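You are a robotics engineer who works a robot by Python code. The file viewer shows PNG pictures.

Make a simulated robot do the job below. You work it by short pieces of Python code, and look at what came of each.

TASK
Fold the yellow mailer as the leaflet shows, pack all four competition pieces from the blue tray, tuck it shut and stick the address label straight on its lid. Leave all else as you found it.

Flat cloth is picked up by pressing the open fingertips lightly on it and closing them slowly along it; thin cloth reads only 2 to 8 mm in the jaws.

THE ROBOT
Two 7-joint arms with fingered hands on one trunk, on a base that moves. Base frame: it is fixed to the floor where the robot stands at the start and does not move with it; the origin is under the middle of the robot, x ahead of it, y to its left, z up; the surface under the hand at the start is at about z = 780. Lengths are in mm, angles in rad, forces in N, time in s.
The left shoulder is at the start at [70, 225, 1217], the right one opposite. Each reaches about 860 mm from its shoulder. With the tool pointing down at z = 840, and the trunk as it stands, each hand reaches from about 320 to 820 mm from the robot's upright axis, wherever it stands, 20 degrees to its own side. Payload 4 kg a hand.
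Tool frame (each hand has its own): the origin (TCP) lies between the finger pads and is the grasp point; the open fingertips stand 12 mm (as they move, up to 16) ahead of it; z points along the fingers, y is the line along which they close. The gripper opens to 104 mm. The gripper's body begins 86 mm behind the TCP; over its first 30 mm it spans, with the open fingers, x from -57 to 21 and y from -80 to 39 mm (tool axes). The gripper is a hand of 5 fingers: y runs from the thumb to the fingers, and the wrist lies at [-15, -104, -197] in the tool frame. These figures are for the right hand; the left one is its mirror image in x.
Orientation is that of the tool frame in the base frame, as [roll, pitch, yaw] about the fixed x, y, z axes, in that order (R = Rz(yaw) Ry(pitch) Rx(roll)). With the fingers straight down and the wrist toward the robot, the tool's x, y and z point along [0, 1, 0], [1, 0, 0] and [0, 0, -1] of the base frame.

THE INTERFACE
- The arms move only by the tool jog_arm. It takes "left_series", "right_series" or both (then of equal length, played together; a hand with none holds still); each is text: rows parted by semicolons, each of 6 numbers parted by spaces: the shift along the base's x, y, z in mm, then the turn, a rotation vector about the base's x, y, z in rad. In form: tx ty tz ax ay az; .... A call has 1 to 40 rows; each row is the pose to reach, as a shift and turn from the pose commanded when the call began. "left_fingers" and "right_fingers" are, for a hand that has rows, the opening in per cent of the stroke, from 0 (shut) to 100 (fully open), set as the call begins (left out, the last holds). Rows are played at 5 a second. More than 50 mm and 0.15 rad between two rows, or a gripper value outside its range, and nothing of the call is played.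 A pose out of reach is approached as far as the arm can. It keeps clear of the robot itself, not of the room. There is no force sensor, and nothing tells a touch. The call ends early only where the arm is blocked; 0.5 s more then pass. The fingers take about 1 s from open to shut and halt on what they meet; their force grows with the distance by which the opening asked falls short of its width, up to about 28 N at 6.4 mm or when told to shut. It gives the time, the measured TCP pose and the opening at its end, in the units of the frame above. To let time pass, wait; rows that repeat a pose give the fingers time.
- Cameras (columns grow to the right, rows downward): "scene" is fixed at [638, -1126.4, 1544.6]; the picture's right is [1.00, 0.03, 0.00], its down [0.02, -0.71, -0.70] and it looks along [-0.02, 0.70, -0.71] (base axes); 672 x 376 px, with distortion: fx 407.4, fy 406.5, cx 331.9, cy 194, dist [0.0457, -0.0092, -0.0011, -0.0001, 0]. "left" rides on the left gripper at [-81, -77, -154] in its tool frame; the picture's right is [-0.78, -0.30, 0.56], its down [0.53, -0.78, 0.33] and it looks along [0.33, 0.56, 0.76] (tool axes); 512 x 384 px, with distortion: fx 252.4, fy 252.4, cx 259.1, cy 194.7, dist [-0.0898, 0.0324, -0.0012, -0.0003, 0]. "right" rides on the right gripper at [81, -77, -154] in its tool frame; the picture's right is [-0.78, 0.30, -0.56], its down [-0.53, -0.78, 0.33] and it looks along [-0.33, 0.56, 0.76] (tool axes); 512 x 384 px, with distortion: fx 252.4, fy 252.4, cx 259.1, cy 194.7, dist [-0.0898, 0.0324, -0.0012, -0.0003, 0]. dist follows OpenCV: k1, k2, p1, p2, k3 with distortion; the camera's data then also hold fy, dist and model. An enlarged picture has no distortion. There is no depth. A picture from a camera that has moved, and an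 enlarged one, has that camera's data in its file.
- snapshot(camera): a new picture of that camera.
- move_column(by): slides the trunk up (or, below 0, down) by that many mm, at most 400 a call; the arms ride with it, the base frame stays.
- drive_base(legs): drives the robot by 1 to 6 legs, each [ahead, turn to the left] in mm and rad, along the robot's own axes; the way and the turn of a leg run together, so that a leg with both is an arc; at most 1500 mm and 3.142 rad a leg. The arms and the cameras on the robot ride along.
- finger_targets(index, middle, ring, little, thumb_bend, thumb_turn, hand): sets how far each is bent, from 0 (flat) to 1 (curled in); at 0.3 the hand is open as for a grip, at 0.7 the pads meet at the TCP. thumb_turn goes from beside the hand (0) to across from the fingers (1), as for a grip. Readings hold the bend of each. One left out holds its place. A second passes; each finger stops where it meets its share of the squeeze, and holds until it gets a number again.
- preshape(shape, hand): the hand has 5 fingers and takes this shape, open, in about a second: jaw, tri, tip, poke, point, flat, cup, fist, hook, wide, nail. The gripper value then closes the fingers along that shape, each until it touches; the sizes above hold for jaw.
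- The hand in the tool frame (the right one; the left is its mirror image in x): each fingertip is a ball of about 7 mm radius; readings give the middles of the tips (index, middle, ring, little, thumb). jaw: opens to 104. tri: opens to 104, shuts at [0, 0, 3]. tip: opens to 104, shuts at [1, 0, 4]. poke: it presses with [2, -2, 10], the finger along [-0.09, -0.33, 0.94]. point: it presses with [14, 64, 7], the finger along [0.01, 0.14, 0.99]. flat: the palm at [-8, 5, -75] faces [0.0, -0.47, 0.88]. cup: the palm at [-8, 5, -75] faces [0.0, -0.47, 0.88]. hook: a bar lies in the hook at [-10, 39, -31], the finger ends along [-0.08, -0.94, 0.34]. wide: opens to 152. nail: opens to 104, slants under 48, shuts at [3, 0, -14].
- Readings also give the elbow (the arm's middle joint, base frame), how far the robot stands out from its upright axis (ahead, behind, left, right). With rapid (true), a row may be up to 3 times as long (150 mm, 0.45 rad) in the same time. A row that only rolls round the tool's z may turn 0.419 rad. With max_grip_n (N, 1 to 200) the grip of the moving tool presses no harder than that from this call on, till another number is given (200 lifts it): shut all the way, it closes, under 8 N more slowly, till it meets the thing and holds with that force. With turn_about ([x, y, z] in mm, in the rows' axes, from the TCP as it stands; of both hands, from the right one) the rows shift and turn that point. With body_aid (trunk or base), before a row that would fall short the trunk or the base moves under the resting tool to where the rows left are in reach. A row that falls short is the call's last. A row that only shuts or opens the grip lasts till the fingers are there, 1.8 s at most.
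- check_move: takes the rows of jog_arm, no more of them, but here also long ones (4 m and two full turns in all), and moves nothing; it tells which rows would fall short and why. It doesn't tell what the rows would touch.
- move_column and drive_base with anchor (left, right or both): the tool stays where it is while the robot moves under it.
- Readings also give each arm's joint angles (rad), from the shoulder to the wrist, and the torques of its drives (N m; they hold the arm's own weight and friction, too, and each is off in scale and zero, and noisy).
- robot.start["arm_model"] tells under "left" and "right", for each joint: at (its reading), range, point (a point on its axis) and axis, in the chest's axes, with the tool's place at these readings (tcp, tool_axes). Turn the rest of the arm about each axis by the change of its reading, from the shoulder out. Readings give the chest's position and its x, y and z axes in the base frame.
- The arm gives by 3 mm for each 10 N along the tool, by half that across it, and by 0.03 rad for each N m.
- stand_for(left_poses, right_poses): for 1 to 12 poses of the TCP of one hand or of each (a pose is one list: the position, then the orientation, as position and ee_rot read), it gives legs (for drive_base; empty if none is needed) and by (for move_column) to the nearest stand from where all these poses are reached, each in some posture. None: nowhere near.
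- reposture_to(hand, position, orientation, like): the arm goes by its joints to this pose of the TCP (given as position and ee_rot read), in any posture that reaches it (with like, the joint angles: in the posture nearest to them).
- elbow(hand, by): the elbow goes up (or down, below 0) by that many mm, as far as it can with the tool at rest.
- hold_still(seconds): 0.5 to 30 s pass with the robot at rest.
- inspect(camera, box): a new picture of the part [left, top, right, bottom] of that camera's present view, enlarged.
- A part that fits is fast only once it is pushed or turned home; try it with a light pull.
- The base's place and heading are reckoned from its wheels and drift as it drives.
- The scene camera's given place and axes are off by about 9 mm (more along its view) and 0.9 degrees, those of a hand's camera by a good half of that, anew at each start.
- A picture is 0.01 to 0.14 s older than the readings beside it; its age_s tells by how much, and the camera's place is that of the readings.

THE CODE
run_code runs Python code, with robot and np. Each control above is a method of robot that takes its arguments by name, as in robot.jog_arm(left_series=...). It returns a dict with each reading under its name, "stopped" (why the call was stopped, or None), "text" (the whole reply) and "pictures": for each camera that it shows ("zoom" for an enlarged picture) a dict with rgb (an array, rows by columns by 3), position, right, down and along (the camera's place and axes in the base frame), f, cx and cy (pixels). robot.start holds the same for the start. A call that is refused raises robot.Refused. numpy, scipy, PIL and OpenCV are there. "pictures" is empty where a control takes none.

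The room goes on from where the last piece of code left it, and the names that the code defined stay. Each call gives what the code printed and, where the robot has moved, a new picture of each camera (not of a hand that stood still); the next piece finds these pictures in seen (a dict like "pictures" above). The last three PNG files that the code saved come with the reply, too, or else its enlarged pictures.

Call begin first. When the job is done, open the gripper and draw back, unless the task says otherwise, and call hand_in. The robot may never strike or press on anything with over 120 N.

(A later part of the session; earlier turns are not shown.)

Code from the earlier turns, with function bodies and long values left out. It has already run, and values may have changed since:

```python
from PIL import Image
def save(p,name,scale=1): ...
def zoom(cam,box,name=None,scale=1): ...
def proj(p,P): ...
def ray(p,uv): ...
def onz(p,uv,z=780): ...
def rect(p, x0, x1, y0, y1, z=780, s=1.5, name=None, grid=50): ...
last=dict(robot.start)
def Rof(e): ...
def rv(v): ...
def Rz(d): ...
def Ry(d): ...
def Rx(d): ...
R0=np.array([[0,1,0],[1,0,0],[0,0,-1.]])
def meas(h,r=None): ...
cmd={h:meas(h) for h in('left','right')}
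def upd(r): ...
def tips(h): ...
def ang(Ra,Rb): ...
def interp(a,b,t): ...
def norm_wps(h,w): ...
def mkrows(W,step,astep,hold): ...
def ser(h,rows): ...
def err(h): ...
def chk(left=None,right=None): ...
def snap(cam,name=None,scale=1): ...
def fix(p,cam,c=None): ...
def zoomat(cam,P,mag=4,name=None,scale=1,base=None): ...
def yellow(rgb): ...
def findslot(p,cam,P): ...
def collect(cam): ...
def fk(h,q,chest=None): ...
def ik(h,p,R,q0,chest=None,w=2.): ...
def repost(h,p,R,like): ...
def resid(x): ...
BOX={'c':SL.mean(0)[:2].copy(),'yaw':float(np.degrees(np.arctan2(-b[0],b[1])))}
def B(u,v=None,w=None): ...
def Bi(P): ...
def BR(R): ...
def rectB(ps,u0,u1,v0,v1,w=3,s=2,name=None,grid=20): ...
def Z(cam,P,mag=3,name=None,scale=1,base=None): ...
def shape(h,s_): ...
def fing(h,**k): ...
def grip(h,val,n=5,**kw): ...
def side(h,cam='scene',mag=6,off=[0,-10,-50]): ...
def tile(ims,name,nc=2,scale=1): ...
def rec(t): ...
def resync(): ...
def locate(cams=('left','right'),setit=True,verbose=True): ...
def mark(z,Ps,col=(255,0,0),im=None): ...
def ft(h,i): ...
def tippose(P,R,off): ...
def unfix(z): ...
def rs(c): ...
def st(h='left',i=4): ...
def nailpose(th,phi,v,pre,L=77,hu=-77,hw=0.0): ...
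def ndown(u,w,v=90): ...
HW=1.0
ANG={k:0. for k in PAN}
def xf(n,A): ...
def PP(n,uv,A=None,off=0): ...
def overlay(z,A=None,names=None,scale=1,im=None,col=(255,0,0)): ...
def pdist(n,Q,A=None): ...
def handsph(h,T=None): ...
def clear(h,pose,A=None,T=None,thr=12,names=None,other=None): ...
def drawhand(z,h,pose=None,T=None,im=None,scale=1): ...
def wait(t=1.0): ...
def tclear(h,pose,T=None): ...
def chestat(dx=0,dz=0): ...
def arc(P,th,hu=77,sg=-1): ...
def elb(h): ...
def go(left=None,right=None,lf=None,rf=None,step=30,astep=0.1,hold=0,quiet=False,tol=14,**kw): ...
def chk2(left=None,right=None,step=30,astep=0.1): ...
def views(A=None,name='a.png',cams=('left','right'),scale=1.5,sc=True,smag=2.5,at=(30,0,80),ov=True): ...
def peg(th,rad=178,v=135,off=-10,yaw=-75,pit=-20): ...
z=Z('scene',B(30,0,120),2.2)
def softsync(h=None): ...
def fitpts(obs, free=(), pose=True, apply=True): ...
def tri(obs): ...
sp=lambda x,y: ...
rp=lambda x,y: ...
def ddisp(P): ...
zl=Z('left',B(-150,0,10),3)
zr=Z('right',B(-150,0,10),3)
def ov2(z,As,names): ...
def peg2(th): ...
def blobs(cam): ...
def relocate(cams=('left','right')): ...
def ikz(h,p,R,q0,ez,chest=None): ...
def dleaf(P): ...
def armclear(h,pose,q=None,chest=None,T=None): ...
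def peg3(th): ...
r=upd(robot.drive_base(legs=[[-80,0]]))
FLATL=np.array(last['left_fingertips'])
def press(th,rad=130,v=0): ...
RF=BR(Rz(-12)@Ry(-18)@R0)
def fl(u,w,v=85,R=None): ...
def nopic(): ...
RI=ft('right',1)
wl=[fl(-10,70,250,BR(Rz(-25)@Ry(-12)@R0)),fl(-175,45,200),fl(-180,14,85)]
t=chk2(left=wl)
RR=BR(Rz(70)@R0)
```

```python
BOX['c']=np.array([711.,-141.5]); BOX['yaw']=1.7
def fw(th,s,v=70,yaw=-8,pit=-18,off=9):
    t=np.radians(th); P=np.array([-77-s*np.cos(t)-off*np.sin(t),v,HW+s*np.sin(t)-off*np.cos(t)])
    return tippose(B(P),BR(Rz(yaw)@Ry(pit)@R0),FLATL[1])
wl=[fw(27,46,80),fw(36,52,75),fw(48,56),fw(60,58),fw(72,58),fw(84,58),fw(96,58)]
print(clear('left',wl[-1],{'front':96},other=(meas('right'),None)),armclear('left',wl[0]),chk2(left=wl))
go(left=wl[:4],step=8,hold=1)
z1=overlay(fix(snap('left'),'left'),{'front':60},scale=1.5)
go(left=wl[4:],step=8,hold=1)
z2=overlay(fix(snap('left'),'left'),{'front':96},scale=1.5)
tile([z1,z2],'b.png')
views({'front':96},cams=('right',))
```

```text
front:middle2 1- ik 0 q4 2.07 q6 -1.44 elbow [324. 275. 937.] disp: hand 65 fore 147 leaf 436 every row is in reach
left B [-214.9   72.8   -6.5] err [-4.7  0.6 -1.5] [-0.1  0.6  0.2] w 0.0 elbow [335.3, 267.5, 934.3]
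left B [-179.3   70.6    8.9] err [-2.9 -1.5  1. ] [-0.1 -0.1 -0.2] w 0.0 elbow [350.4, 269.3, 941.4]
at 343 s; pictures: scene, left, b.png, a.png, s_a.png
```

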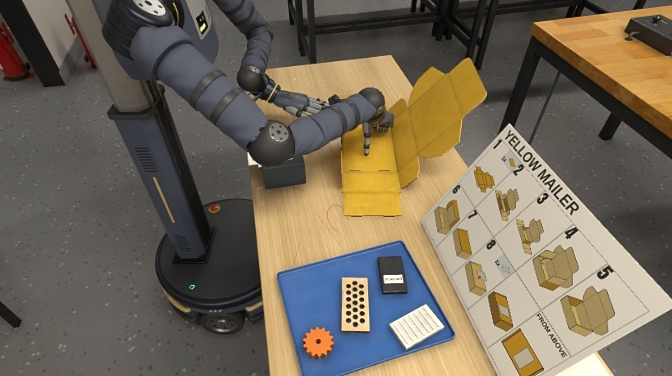

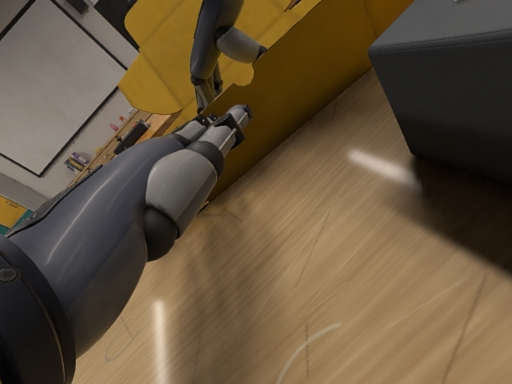

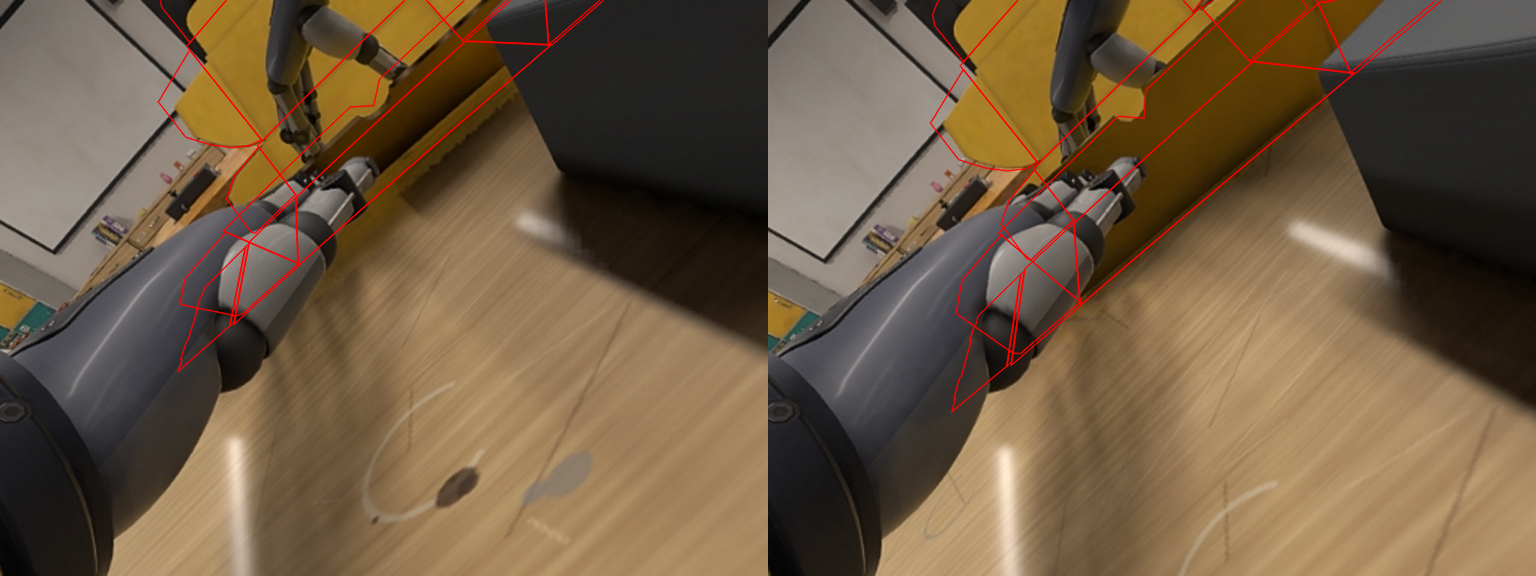

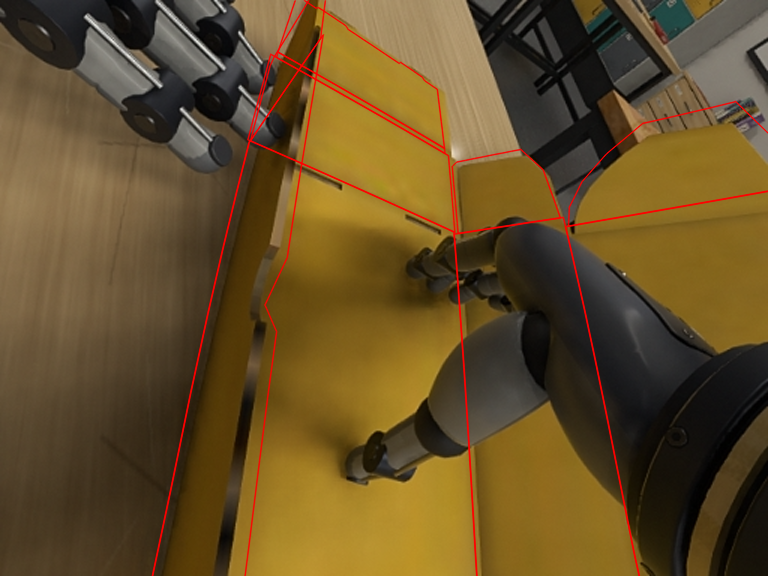

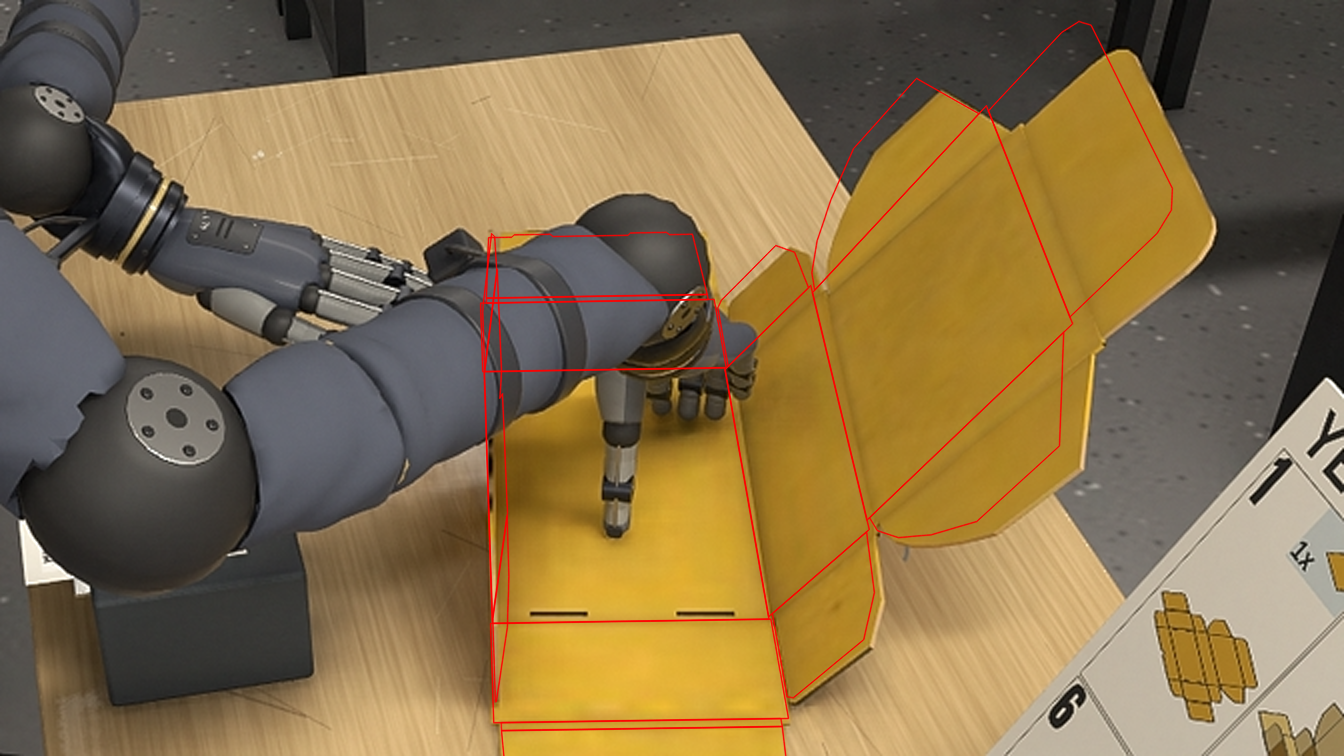

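```python
go(left=[fw(80,58),fw(60,62),fl(-165,55,80)],step=15)
go(right=[(B(15,15,60),RR),(B(0,-40,150),RR),(B(-20,-150,170),BR(Rz(35)@R0))],left=[fl(-165,55,80),fl(-160,70,160),fl(-150,100,200)])
go(left=[(B(-90,230,110),BR(Rz(-25)@Ry(-8)@R0)),(B(-70,210,160),BR(Rz(-35)@R0))],hold=1)
shape('left','jaw')
relocate()
zl=fix(snap('left'),'left'); zr=fix(snap('right'),'right')
tile([ov2(z,[{'front':45},{'front':55},{'front':65}],['front','feL','feR']) for z in(zl,zr)],'a.png')
z=Z('scene',B(0,-50,60),3); tile([ov2(z,[{'front':45},{'front':55},{'front':65}],['front','feL','feR','back','lid'])],'b.png',1,1.3)
```

```text
left B [-263.    88.1    5.1] err [-1.8  0.4  1.8] [ 0.  -0.1  0.2] w 0.0 elbow [308.6, 291.7, 940.7]
left B [-247.7  208.5   48.9] err [-1.6  0.8  0.6] [0.  0.1 0.1] w 0.0 elbow [290.5, 401.8, 1057.8]
right B [ -20.7 -150.9  169.8] err [-0.7 -0.9 -0.2] [-0.1 -0.3 -0.1] w 97.0 elbow [418.8, -604.5, 1117.5]
HALT: None ['left'] ['left hand out of reach, approached as far as the arm can: row 1 (row 1: joint 4 at its end (1 is at the shoulder); short by 19.0 mm and 0.035 rad)']
left wanted [-70. 210. 160.] is [-237.8  209.9   50.7] [0.405, 1.112, -1.662, 2.51, -0.646, -1.272, 1.585]
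Traceback (most recent call last):
  File "code65", line 4, in <module>
    go(left=[(B(-90,230,110),BR(Rz(-25)@Ry(-8)@R0)),(B(-70,210,160),BR(Rz(-35)@R0))],hold=1)
    ~~^^^^^^^^^^^^^^^^^^^^^^^^^^^^^^^^^^^^^^^^^^^^^^^^^^^^^^^^^^^^^^^^^^^^^^^^^^^^^^^^^^^^^^
  File "code38", line 20, in go
    raise RuntimeError('stopped')
RuntimeError: stopped
at 351 s; pictures: scene, right, left
```

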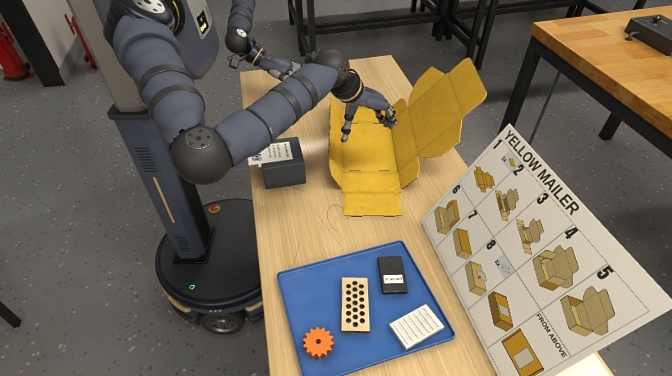

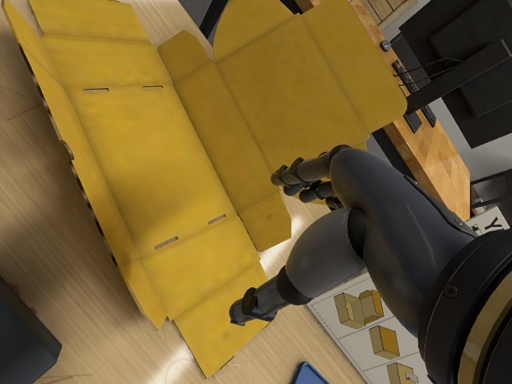

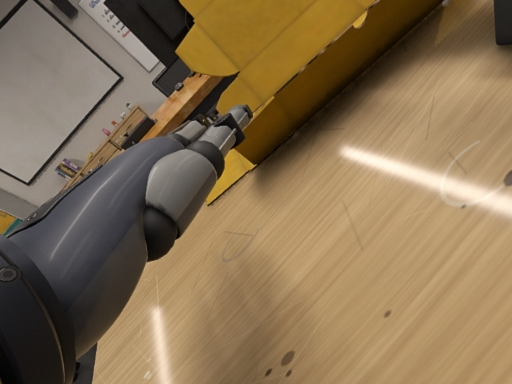

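```python
wl=[(B(-150,235,55),None),(B(-90,235,110),BR(Rz(-25)@Ry(-8)@R0)),(B(-70,210,160),BR(Rz(-35)@R0))]
t=chk2(left=wl); print(t)
go(left=wl,hold=1)
shape('left','jaw')
relocate()
zl=fix(snap('left'),'left'); zr=fix(snap('right'),'right')
tile([ov2(z,[{'front':45},{'front':55},{'front':65}],['front','feL','feR']) for z in(zl,zr)],'a.png')
z=Z('scene',B(0,-50,60),3); tile([ov2(z,[{'front':45},{'front':55},{'front':65}],['front','feL','feR','back','lid'])],'b.png',1,1.3)
```

```text
every row is in reach
left B [-69.8 210.8 159. ] err [ 0.2  0.8 -1. ] [ 0.3 -0.3  0.4] w 0.0 elbow [398.4, 402.3, 1159.5]
coarse (np.float64(7.994094962752772), array([ 712.1, -141.1]), np.float64(1.5405248860289573))
left 0 [ 4.3 -0.5  0. ]
left 1 [4.3 0.7 0. ]
left 2 [ 1.3 -0.9  0. ]
left 3 [0.8 0.2 0. ]
right 0 [ 3.  -0.1  0. ]
right 1 [2.9 1.1 0. ]
right 2 [ 0.3 -0.4  0. ]
right 3 [0.  0.5 0. ]
box [ 714.2 -141. ] 0.79 n 8
at 361 s; pictures: scene, left, a.png, b.png
```

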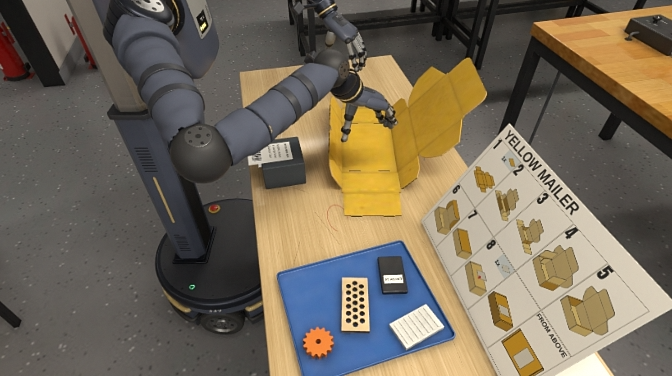

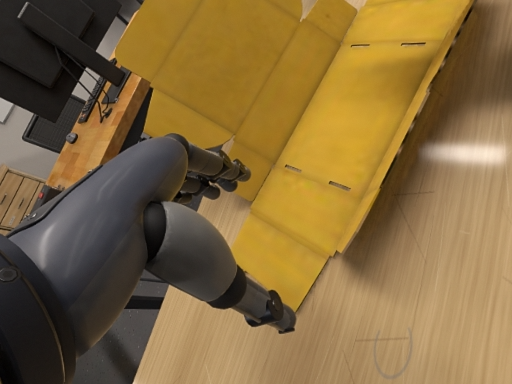

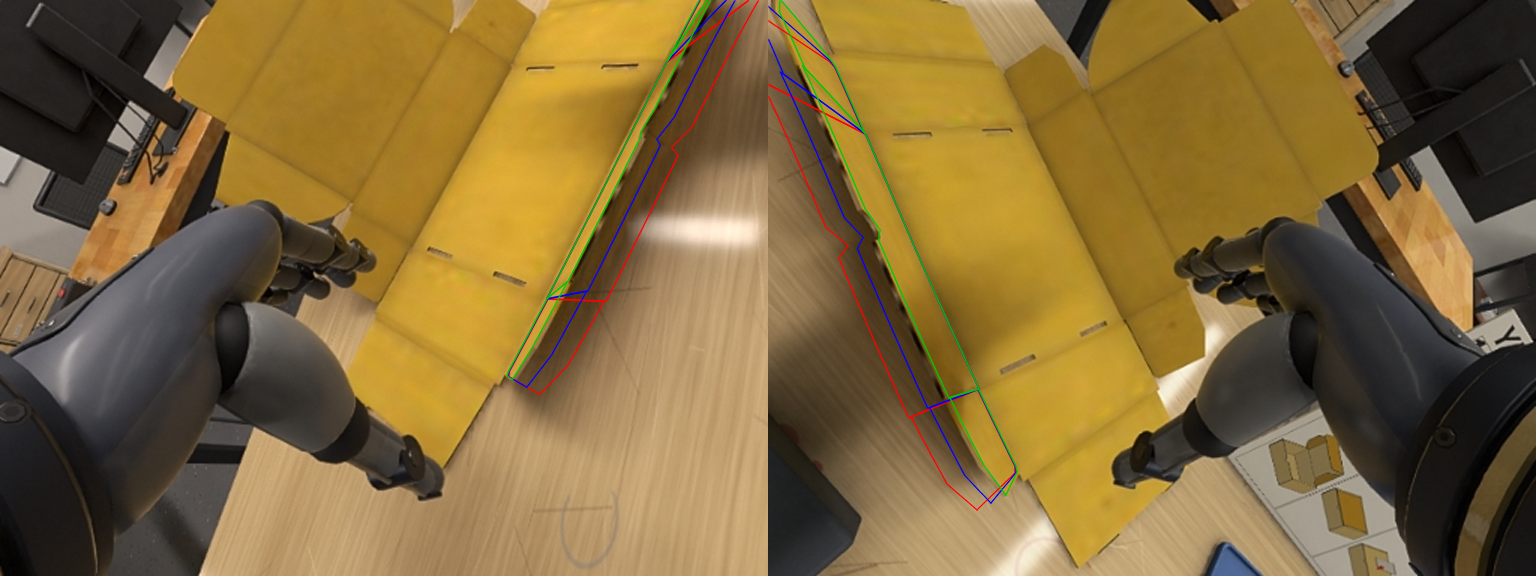

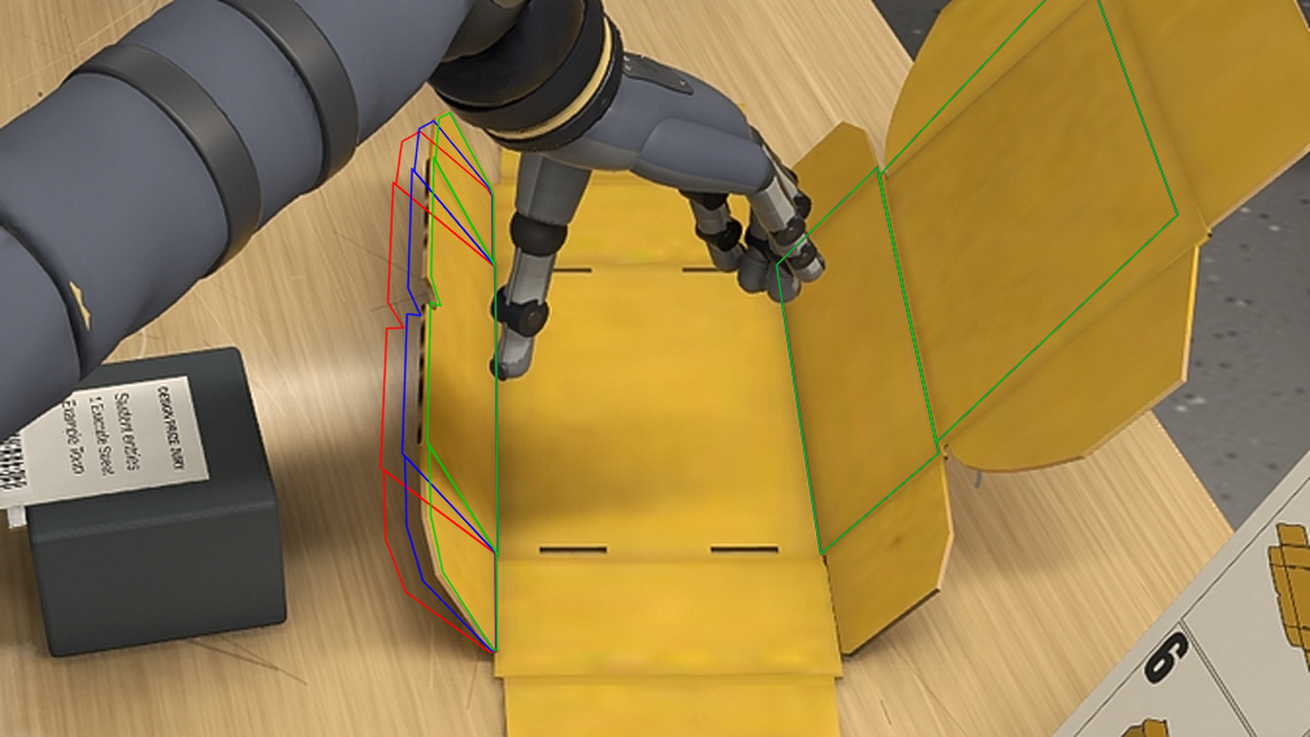

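```python
ANG.update(front=63,lid=-3)
shape('right','tri'); grip('right',40,6); print(last['right_fingertips'])
def wallpinch(th,v,s=60,back=0):
    t=np.radians(th); return (B(-77-(s+back)*np.cos(t),v,HW+(s+back)*np.sin(t)),BR(Ry(th-90)@R0))
wr=[wallpinch(63,55,back=70),wallpinch(63,55)]
print(armclear('right',wr[1]),clear('right',wr[1],other=(meas('left'),None)),clear('right',wr[0],other=(meas('left'),None)))
go(left=(B(-40,300,190),BR(Rz(-45)@R0)))
t=chk2(right=wr); print(t)
if 'every row' in t:
    go(right=wr[0]); go(right=wr[1],step=15,hold=1)
    grip('right',0,6,max_grip_n=15); print(last['right_width'],Bi(tips('right')),err('right'))
    views(cams=('right',))
```

```text
[[8.2, 27.4, 4.2], [-9.6, 27.8, 3.8], [-25.3, -6.7, -54.7], [-35.9, -8.7, -62.3], [0.0, -29.8, 2.6]]
ik 0 q4 1.99 q6 -1.61 elbow [ 414. -414.  938.] disp: hand 77 fore 32 leaf 396 front:ring1 12+ 
left B [-39.5 298.7 189.9] err [ 0.5 -1.3 -0.1] [ 0.2 -0.4  0. ] w 98.6 elbow [357.0, 423.5, 1189.7]
every row is in reach
right B [-136.7   52.4  115.5] err [-0.7 -2.6 -1.3] [ 0.1 -0.1  0.2] w 41.5 elbow [427.2, -403.2, 938.0]
right B [-104.1   54.9   53. ] err [ 0.2 -0.1 -1.5] [ 0.  -0.1  0.3] w 41.5 elbow [411.1, -413.9, 935.2]
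0.1 [[ -97.5   64.1   52.5]
 [ -97.2   47.8   51.9]
 [-139.    30.2  105.7]
 [-141.6   19.   110.2]
 [-109.4   55.3   47.7]] (array([-0.1, -0.2, -1.2]), array([ 0. , -0.1,  0.3]))
at 374 s; pictures: scene, right, left, a.png, s_a.png
```

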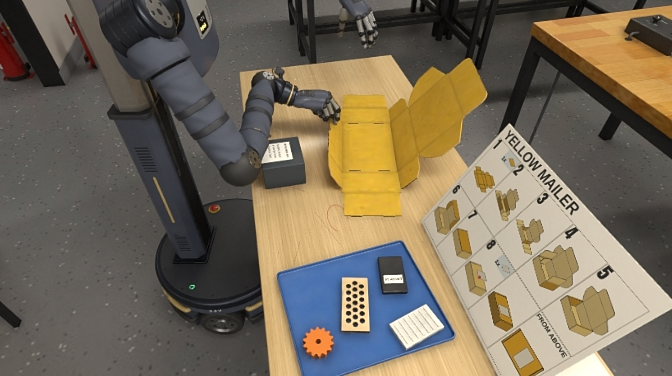

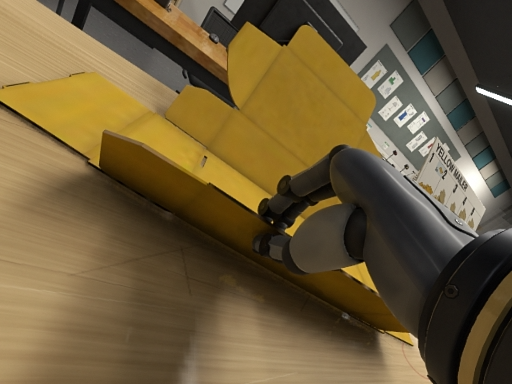

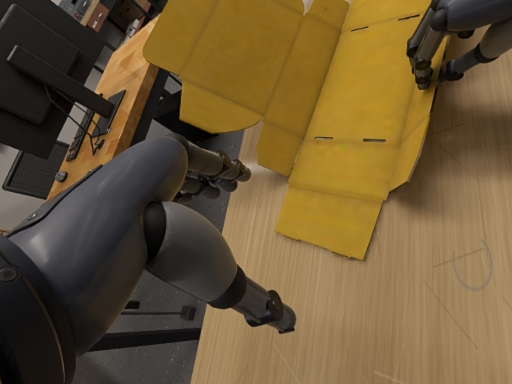

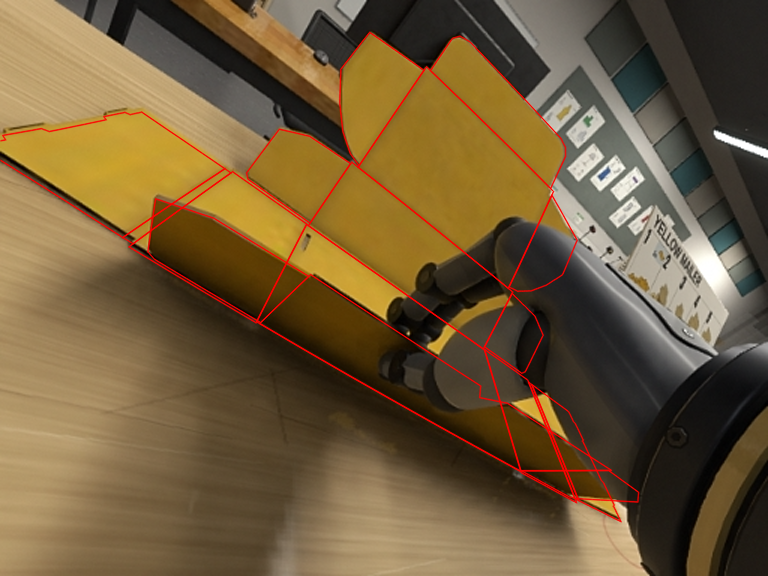

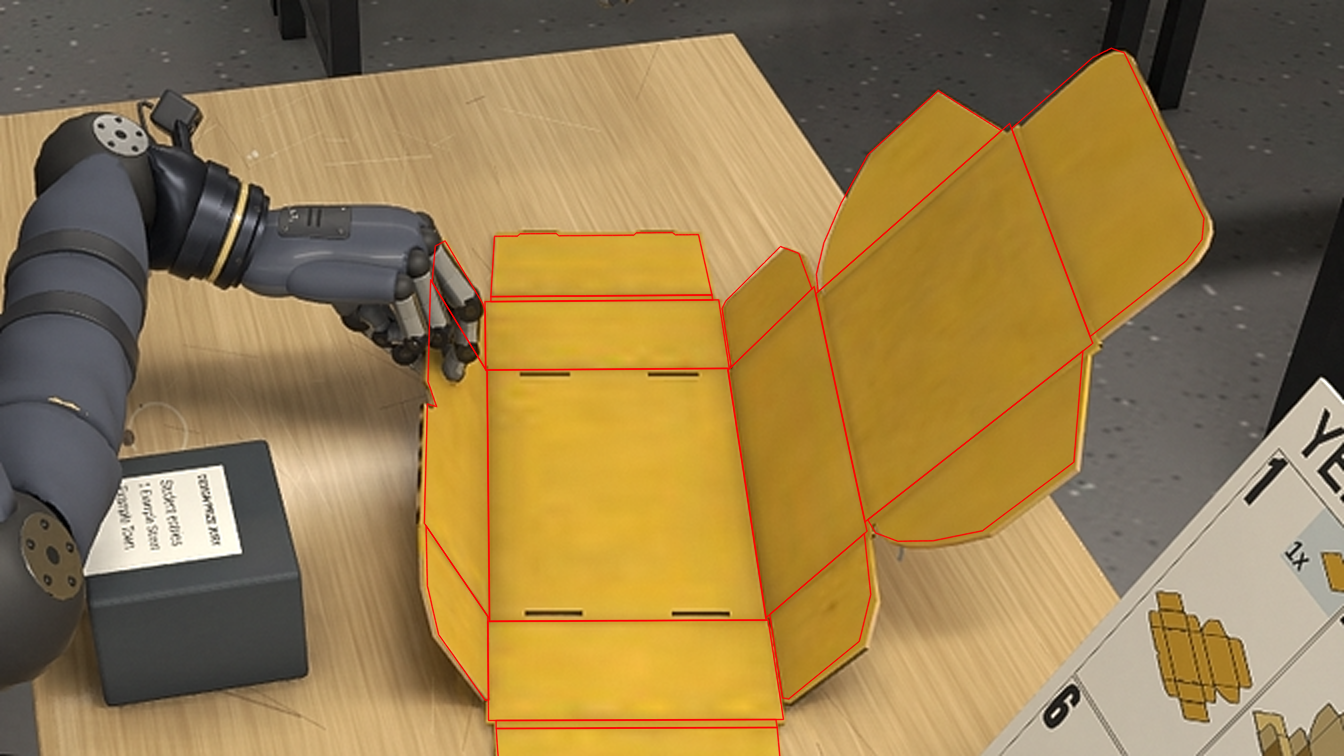

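```python
def elbow(h,by):
    r=upd(robot.elbow(hand=h,by=by)); print(h,r['stopped'],last[h+'_elbow'],last[h+'_joint angles'],err(h)[0]); return r
def now(h): return armclear(h,meas(h),q=np.array(last[h+'_joint angles']))
elbow('right',70); print(now('right'))
p0,R_=cmd['right']; d=np.array([-25,90,0.])
for k in(1,2,3):
    go(right=(p0+d*k/3+[0,0,3],R_),step=8,quiet=True); print(now('right'))
go(right=(p0+d+[0,0,1],R_),hold=1)
BOX['c']=BOX['c']+d[:2]
go(left=(B(-50,240,190),BR(Rz(-45)@R0)),hold=1)
relocate(('left',))
views()
```

```text
right None [502.3, -402.3, 1006.7] [0.894, 0.298, -1.843, 2.0, -0.302, -1.777, 1.791] [-0.  -0.7 -1.7]
ik 0 q4 2.00 q6 -1.78 elbow [ 503. -403. 1007.] disp: hand 75 fore 64 leaf 349
ik 0 q4 1.95 q6 -1.82 elbow [ 504. -371. 1000.] disp: hand 100 fore 68 leaf 349
ik 0 q4 1.88 q6 -1.85 elbow [ 501. -341.  994.] disp: hand 124 fore 69 leaf 355
ik 0 q4 1.80 q6 -1.86 elbow [ 495. -311.  988.] disp: hand 152 fore 68 leaf 366
right B [-128.1  146.3   55.8] err [-0.1  0.9  0.3] [ 0.1 -0.1  0.2] w 0.1 elbow [494.6, -309.5, 987.9]
left B [-51.3 240.6 189.3] err [-1.3  0.6 -0.7] [ 0.2 -0.4  0. ] w 98.6 elbow [308.4, 441.1, 1195.7]
coarse (np.float64(2.901620767246814), array([681.5, -69.1]), np.float64(-8.70782568124773))
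left 0 [-1.8 -0.3  0. ]
left 1 [-1.4  0.5  0. ]
left 2 [-4.9 -1.3  0. ]
box [678.2 -68.8] -9.54 n 3
at 381 s; pictures: scene, right, left, a.png, s_a.png
```

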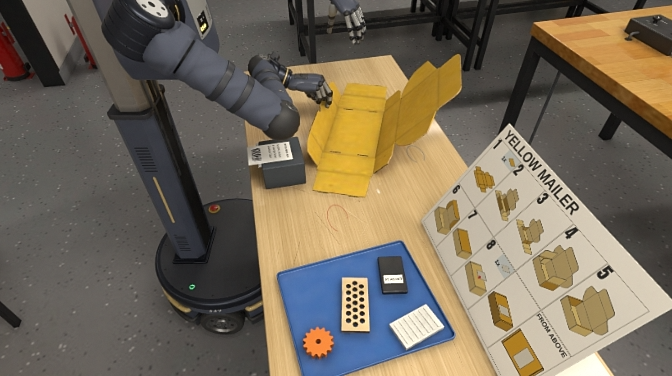

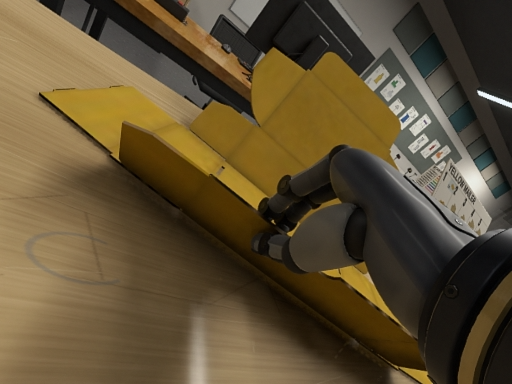

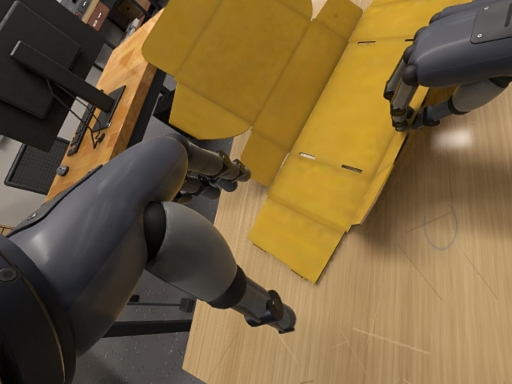

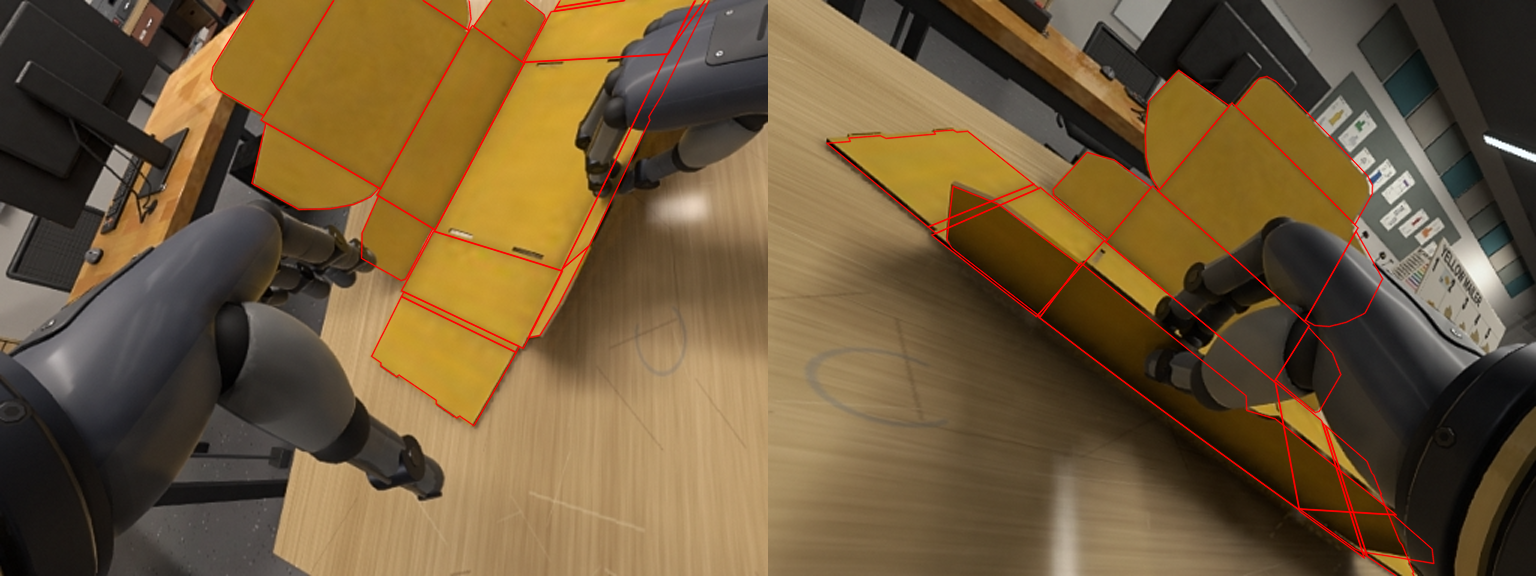

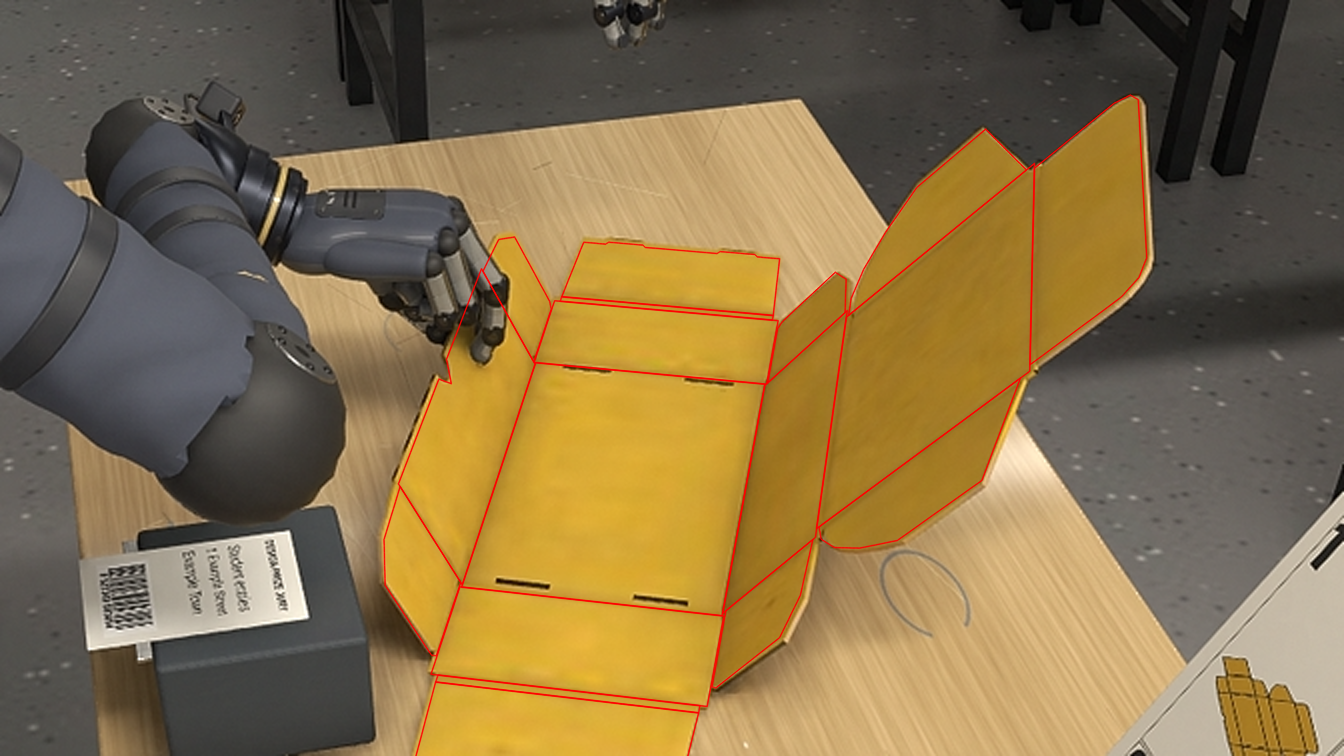

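```python
RL=BR(Rz(-55)@R0)
go(left=[(B(-35,185,120),RL)],lf=0,hold=4)
print(clear('left',(B(-35,185,12),RL),other=(meas('right'),None),thr=20))
go(left=(B(-35,185,22),RL)); go(left=(B(-35,185,11),RL),step=4,hold=1); print(Bi(tips('left')))
piv=tips('left')[[0,1]].mean(0); p0,R_=cmd['right']
wr=[(piv+Rz(a)@(p0-piv),Rz(max(0,a-8))@R_) for a in(4,8,11,14)]
go(right=wr,step=5,hold=1); print(now('right'))
BOX['c']=(piv+Rz(13.5)@(B(0,0,0)-piv))[:2]; BOX['yaw']+=13.5
go(left=[(cmd['left'][0]+[0,0,60],None),(B(-50,240,190),BR(Rz(-45)@R0))],hold=1)
relocate(('left',))
print(Bi(meas('right')[0]))
views(cams=())
```

```text
left B [-35.  184.1 119.7] err [-0.2 -0.9 -0.3] [ 0.1 -0.6  0.1] w 42.6 elbow [395.5, 402.0, 1159.8]
sideL:index2 -2+ | spL:thumb2 -2+ | inL:thumb2 -2+ | table:index2 1
left B [-35.4 185.2  23.6] err [-0.4  0.2  1.6] [ 0.1 -0.5  0.1] w 0.0 elbow [405.9, 387.4, 1118.0]
left B [-34.7 183.9  12.8] err [ 0.1 -1.2  1.8] [ 0.  -0.5  0.1] w 0.0 elbow [408.3, 381.3, 1118.4]
[[-37.8 177.5   8.5]
 [-26.2 186.7   8.8]
 [-10.6 196.4  11.7]
 [  3.8 204.8  24.6]
 [-35.3 183.8  11.8]]
right B [-72.7  40.5  57.4] err [-1.3 -0.3  1.9] [ 0.2 -0.1  0.3] w 0.1 elbow [510.7, -354.4, 1007.1]
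ik 0 q4 1.86 q6 -1.69 elbow [ 510. -352. 1007.] disp: hand 125 fore 73 leaf 350
left B [-53.5 238.8 189.9] err [-3.4 -1.4 -0.1] [ 0.2 -0.3  0.1] w 0.0 elbow [329.6, 434.4, 1191.2]
coarse (np.float64(1.9680731255028736), array([717.9, -68.7]), np.float64(2.373097043609092))
left 0 [-1.3 -0.2  0. ]
left 1 [-1.1  0.4  0. ]
left 2 [-2.9 -0.3  0. ]
box [715.8 -68.7] 1.94 n 3
[-99.8  55.4  55.6]
at 390 s; pictures: scene, right, left, s_a.png
```

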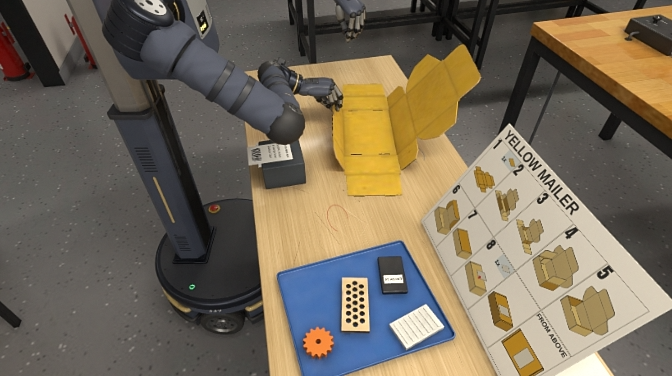

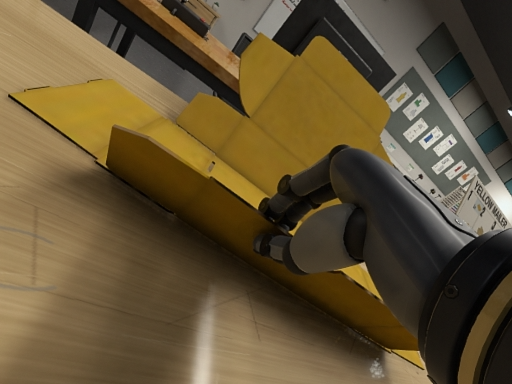

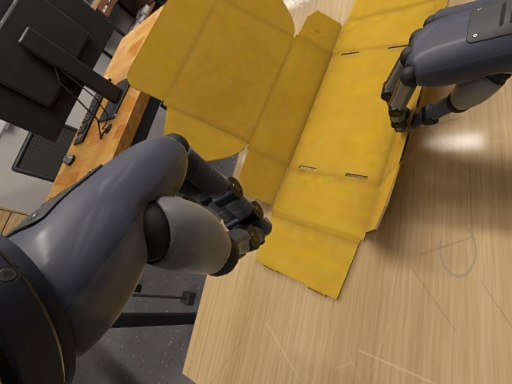

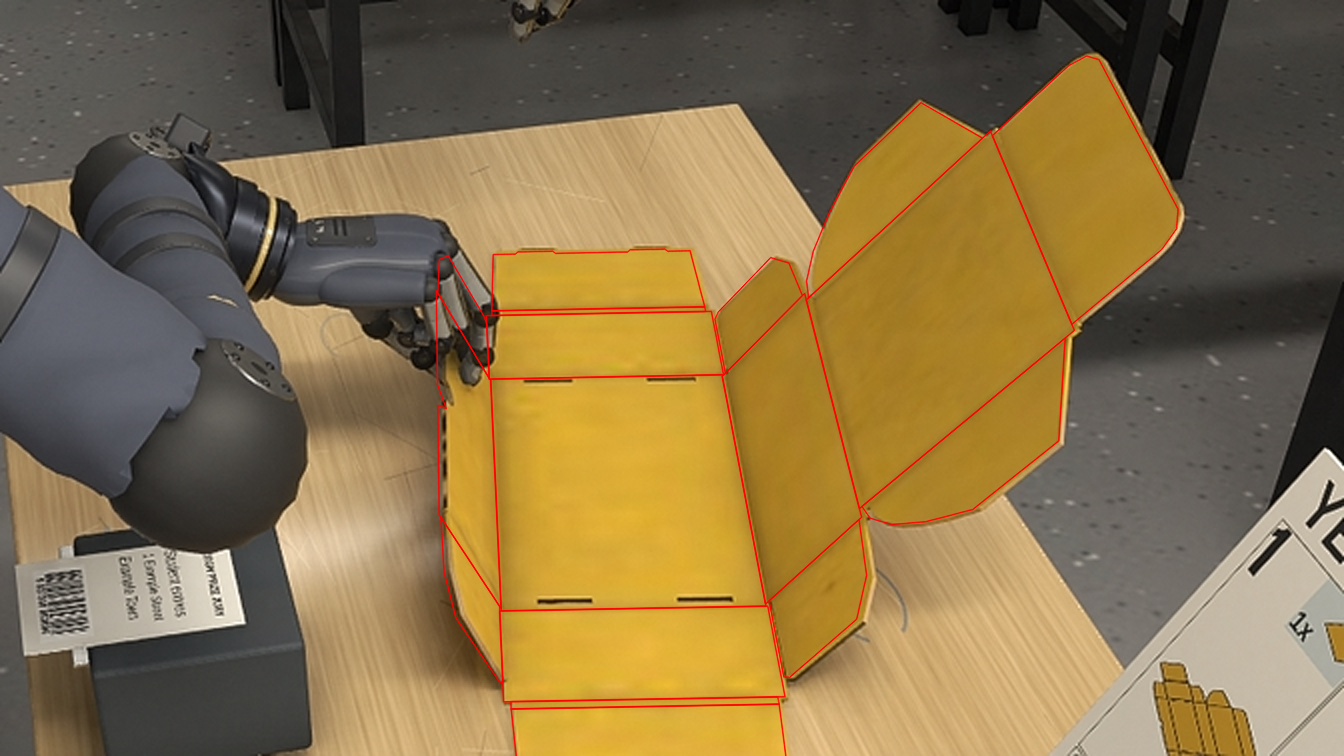

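```python
grip('right',40,5)
go(right=[wallpinch(65,55,back=60),(B(-110,-60,150),BR(Rz(15)@Ry(-10)@R0)),(B(-70,-150,190),BR(Rz(30)@R0))],left=(B(-90,240,200),BR(Rz(-45)@R0)))
r=upd(robot.drive_base(legs=[[58,0]])); print(r['stopped'],r['robot x, y, heading'])
r=upd(robot.move_column(by=-45)); print(r['stopped'],r['chest position'])
shape('left','tip'); wait(0.5); fing('left',index=0.0); shape('right','flat'); wait(1); softsync()
locate()
PEG2=np.array(last['left_fingertips']); IT=PEG2[0].copy(); FLAT=np.array(last['right_fingertips'])
def peg2(th):
    yaw=np.interp(th,[50,90,110],[-68,-82,-88]); v=np.interp(th,[45,70,95],[150,115,85]); rad=np.interp(th,[45,90],[130,125])
    return tippose(B(arc([77+rad,v,HW-9],th)),BR(Rz(yaw)@R0),IT)
for u,v,yaw,pit in[(15,70,10,0),(25,70,10,0),(15,70,10,5),(25,70,20,0)]:
    R=BR(Rz(yaw)@Ry(pit)@R0); pose=tippose(B(u,v,9),R,FLAT[1]); print((u,v,yaw,pit),armclear('right',pose,T=FLAT),Bi(pose[0]+FLAT@R.T)[:,2])
    for a in(125,133): print('   ',a,clear('right',pose,{'back':a,'lid':8},thr=20,names=['front','feL','back','lid','flap','wingR','wingL'],other=(peg2(a+4),None)))
nopic()
```

```text
left B [-91.7 240.5 199.7] err [-1.7  0.4 -0.3] [ 0.2 -0.3  0.1] w 0.0 elbow [305.7, 439.9, 1201.8]
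right B [ -69.7 -151.5  189.2] err [ 0.3 -1.5 -0.8] [ 0.1 -0.4  0.2] w 41.6 elbow [461.2, -582.9, 1159.3]
None [233.3, -109.0, 0.034]
None [232.0, -108.0, 1172.0]
left 0 [ 1.1  2.7 -0. ]
left 1 [ 1.3  2.9 -0. ]
left 2 [ 0.   3.5 -0. ]
left 3 [ 0.4  3.6 -0. ]
right 0 [ 1.8  1.1 -0. ]
right 1 [ 1.7  1.5 -0. ]
right 2 [ 1.1  1.2 -0. ]
right 3 [ 1.   1.4 -0. ]
box [716.8 -66.4] 1.74 n 8
(15, 70, 10, 0) ik 0 q4 1.87 q6 -1.59 elbow [ 568. -352.  967.] disp: hand 129 fore 57 leaf 282 [13.3  9.  12.4 24.2 34.8]
    125 front:thumb0 -5+ | table:middle2 2
    133 front:thumb0 -5+ | lid:palm 13+ | flap:wrist -6+ | table:middle2 2 | HAND index0-index2 24
(25, 70, 10, 0) ik 0 q4 1.85 q6 -1.57 elbow [ 570. -353.  970.] disp: hand 132 fore 60 leaf 282 [13.3  9.  12.4 24.2 34.8]
    125 front:thumb0 1+ | table:middle2 2 | HAND index0-index2 35
    133 front:thumb0 1+ | back:middle1 16+ | lid:palm 7+ | flap:wrist -15+ | table:middle2 2 | HAND index0-index2 19
(15, 70, 10, 5) ik 0 q4 1.86 q6 -1.60 elbow [ 579. -350.  981.] disp: hand 140 fore 74 leaf 280 [14.2  9.  13.1 26.9 39.1]
    125 front:thumb0 7+ | flap:wrist 12+ | table:middle2 2 | HAND index0-index2 35
    133 front:thumb0 7+ | lid:palm 4+ | flap:wrist -23+ | table:middle2 2 | HAND index0-index2 18
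(25, 70, 20, 0) ik 0 q4 1.92 q6 -1.43 elbow [ 569. -389.  976.] disp: hand 109 fore 63 leaf 278 [13.3  9.  12.4 24.2 34.8]
    125 front:thumb0 3+ | flap:wrist 17+ | table:middle2 2 | HAND index0-index2 37
    133 front:thumb0 3+ | back:ring1 14+ | lid:palm 2+ | flap:wrist -24+ | table:middle2 2 | HAND index0-index2 21
at 402 s; pictures: scene, right, left, n.png
```

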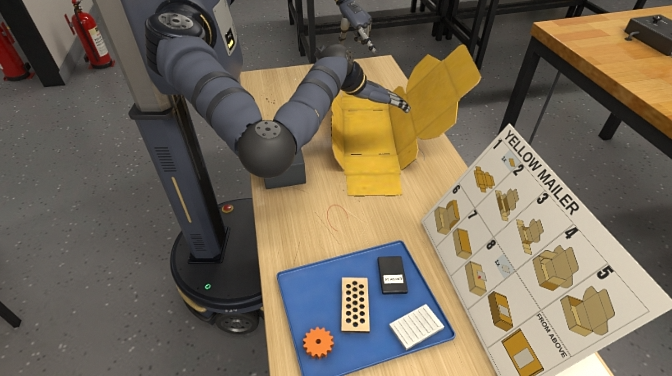

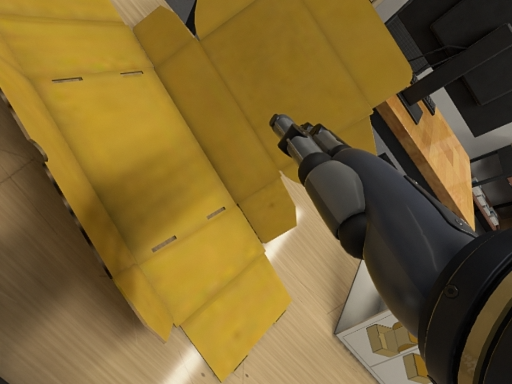

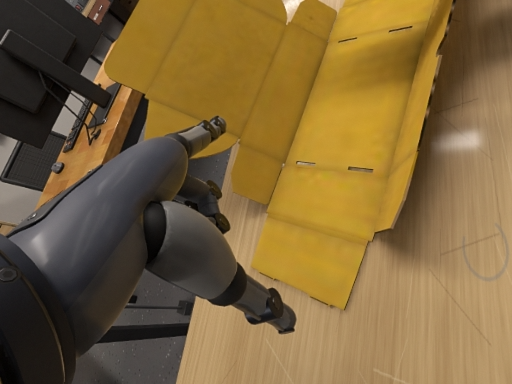

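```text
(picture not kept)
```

```python
RH=BR(Rz(10)@Ry(2)@R0)
def rh(w,u=22,v=70): return tippose(B(u,v,w),RH,FLAT[1])
wr=[rh(130,10,0),rh(70),rh(18)]
pre=peg2(33); pre=(pre[0]+Rz(BOX['yaw'])@[0,70,0],pre[1]); wl=[(pre[0]+[0,0,70],pre[1]),pre]
t1=chk2(right=wr); t2=chk2(left=wl+[peg2(t) for t in(33,45,60,75,90,110,135)]); print(t1,t2)
if 'every' in t1 and 'every' in t2:
    go(left=wl)
    go(right=wr,hold=1); print(now('right'))
    for w in(8,3,0):
        go(right=rh(w),step=4,hold=1,quiet=True); print(w,err('right')[0],Bi(tips('right'))[:,2],np.array(last['right_joint torques'])[:4])
    go(left=[peg2(t) for t in(33,45,52,60,68,75,82,90,98,106)],step=15,hold=1)
    views({'back':102,'lid':7},cams=('left',))
```

```text
every row is in reach every row is in reach
left B [165.  315.   41.5] err [-1.3  1.   0.8] [ 0.  -0.1 -0.1] w 143.4 elbow [539.6, 318.8, 1085.1]
right B [-85.7  59.1  -0.6] err [-0.4 -1.4 -1.6] [ 0.2  0.2 -0.1] w 96.0 elbow [593.0, -349.8, 1000.1]
ik 0 q4 1.88 q6 -1.57 elbow [ 593. -350. 1000.] disp: hand 136 fore 87 leaf 276
8 [-0.3 -0.4 -0.7] [12.2  7.2 11.2 23.7 35.5] [12.3 -3.7  4.5  3.3]
3 [ 0.1 -1.   3.3] [12.3  8.5 11.3 23.6 35.2] [10.3 -2.6  3.3  2.3]
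0 [0.8 0.2 4. ] [11.1  8.3 10.1 22.1 33.5] [10.  -1.8  2.9  1.7]
left B [ 58.7 182.  101.8] err [0.6 0.2 1.8] [-0.1  0.2  0.2] w 145.8 elbow [502.5, 365.8, 1106.7]
at 416 s; pictures: scene, right, left, a.png, s_a.png
```

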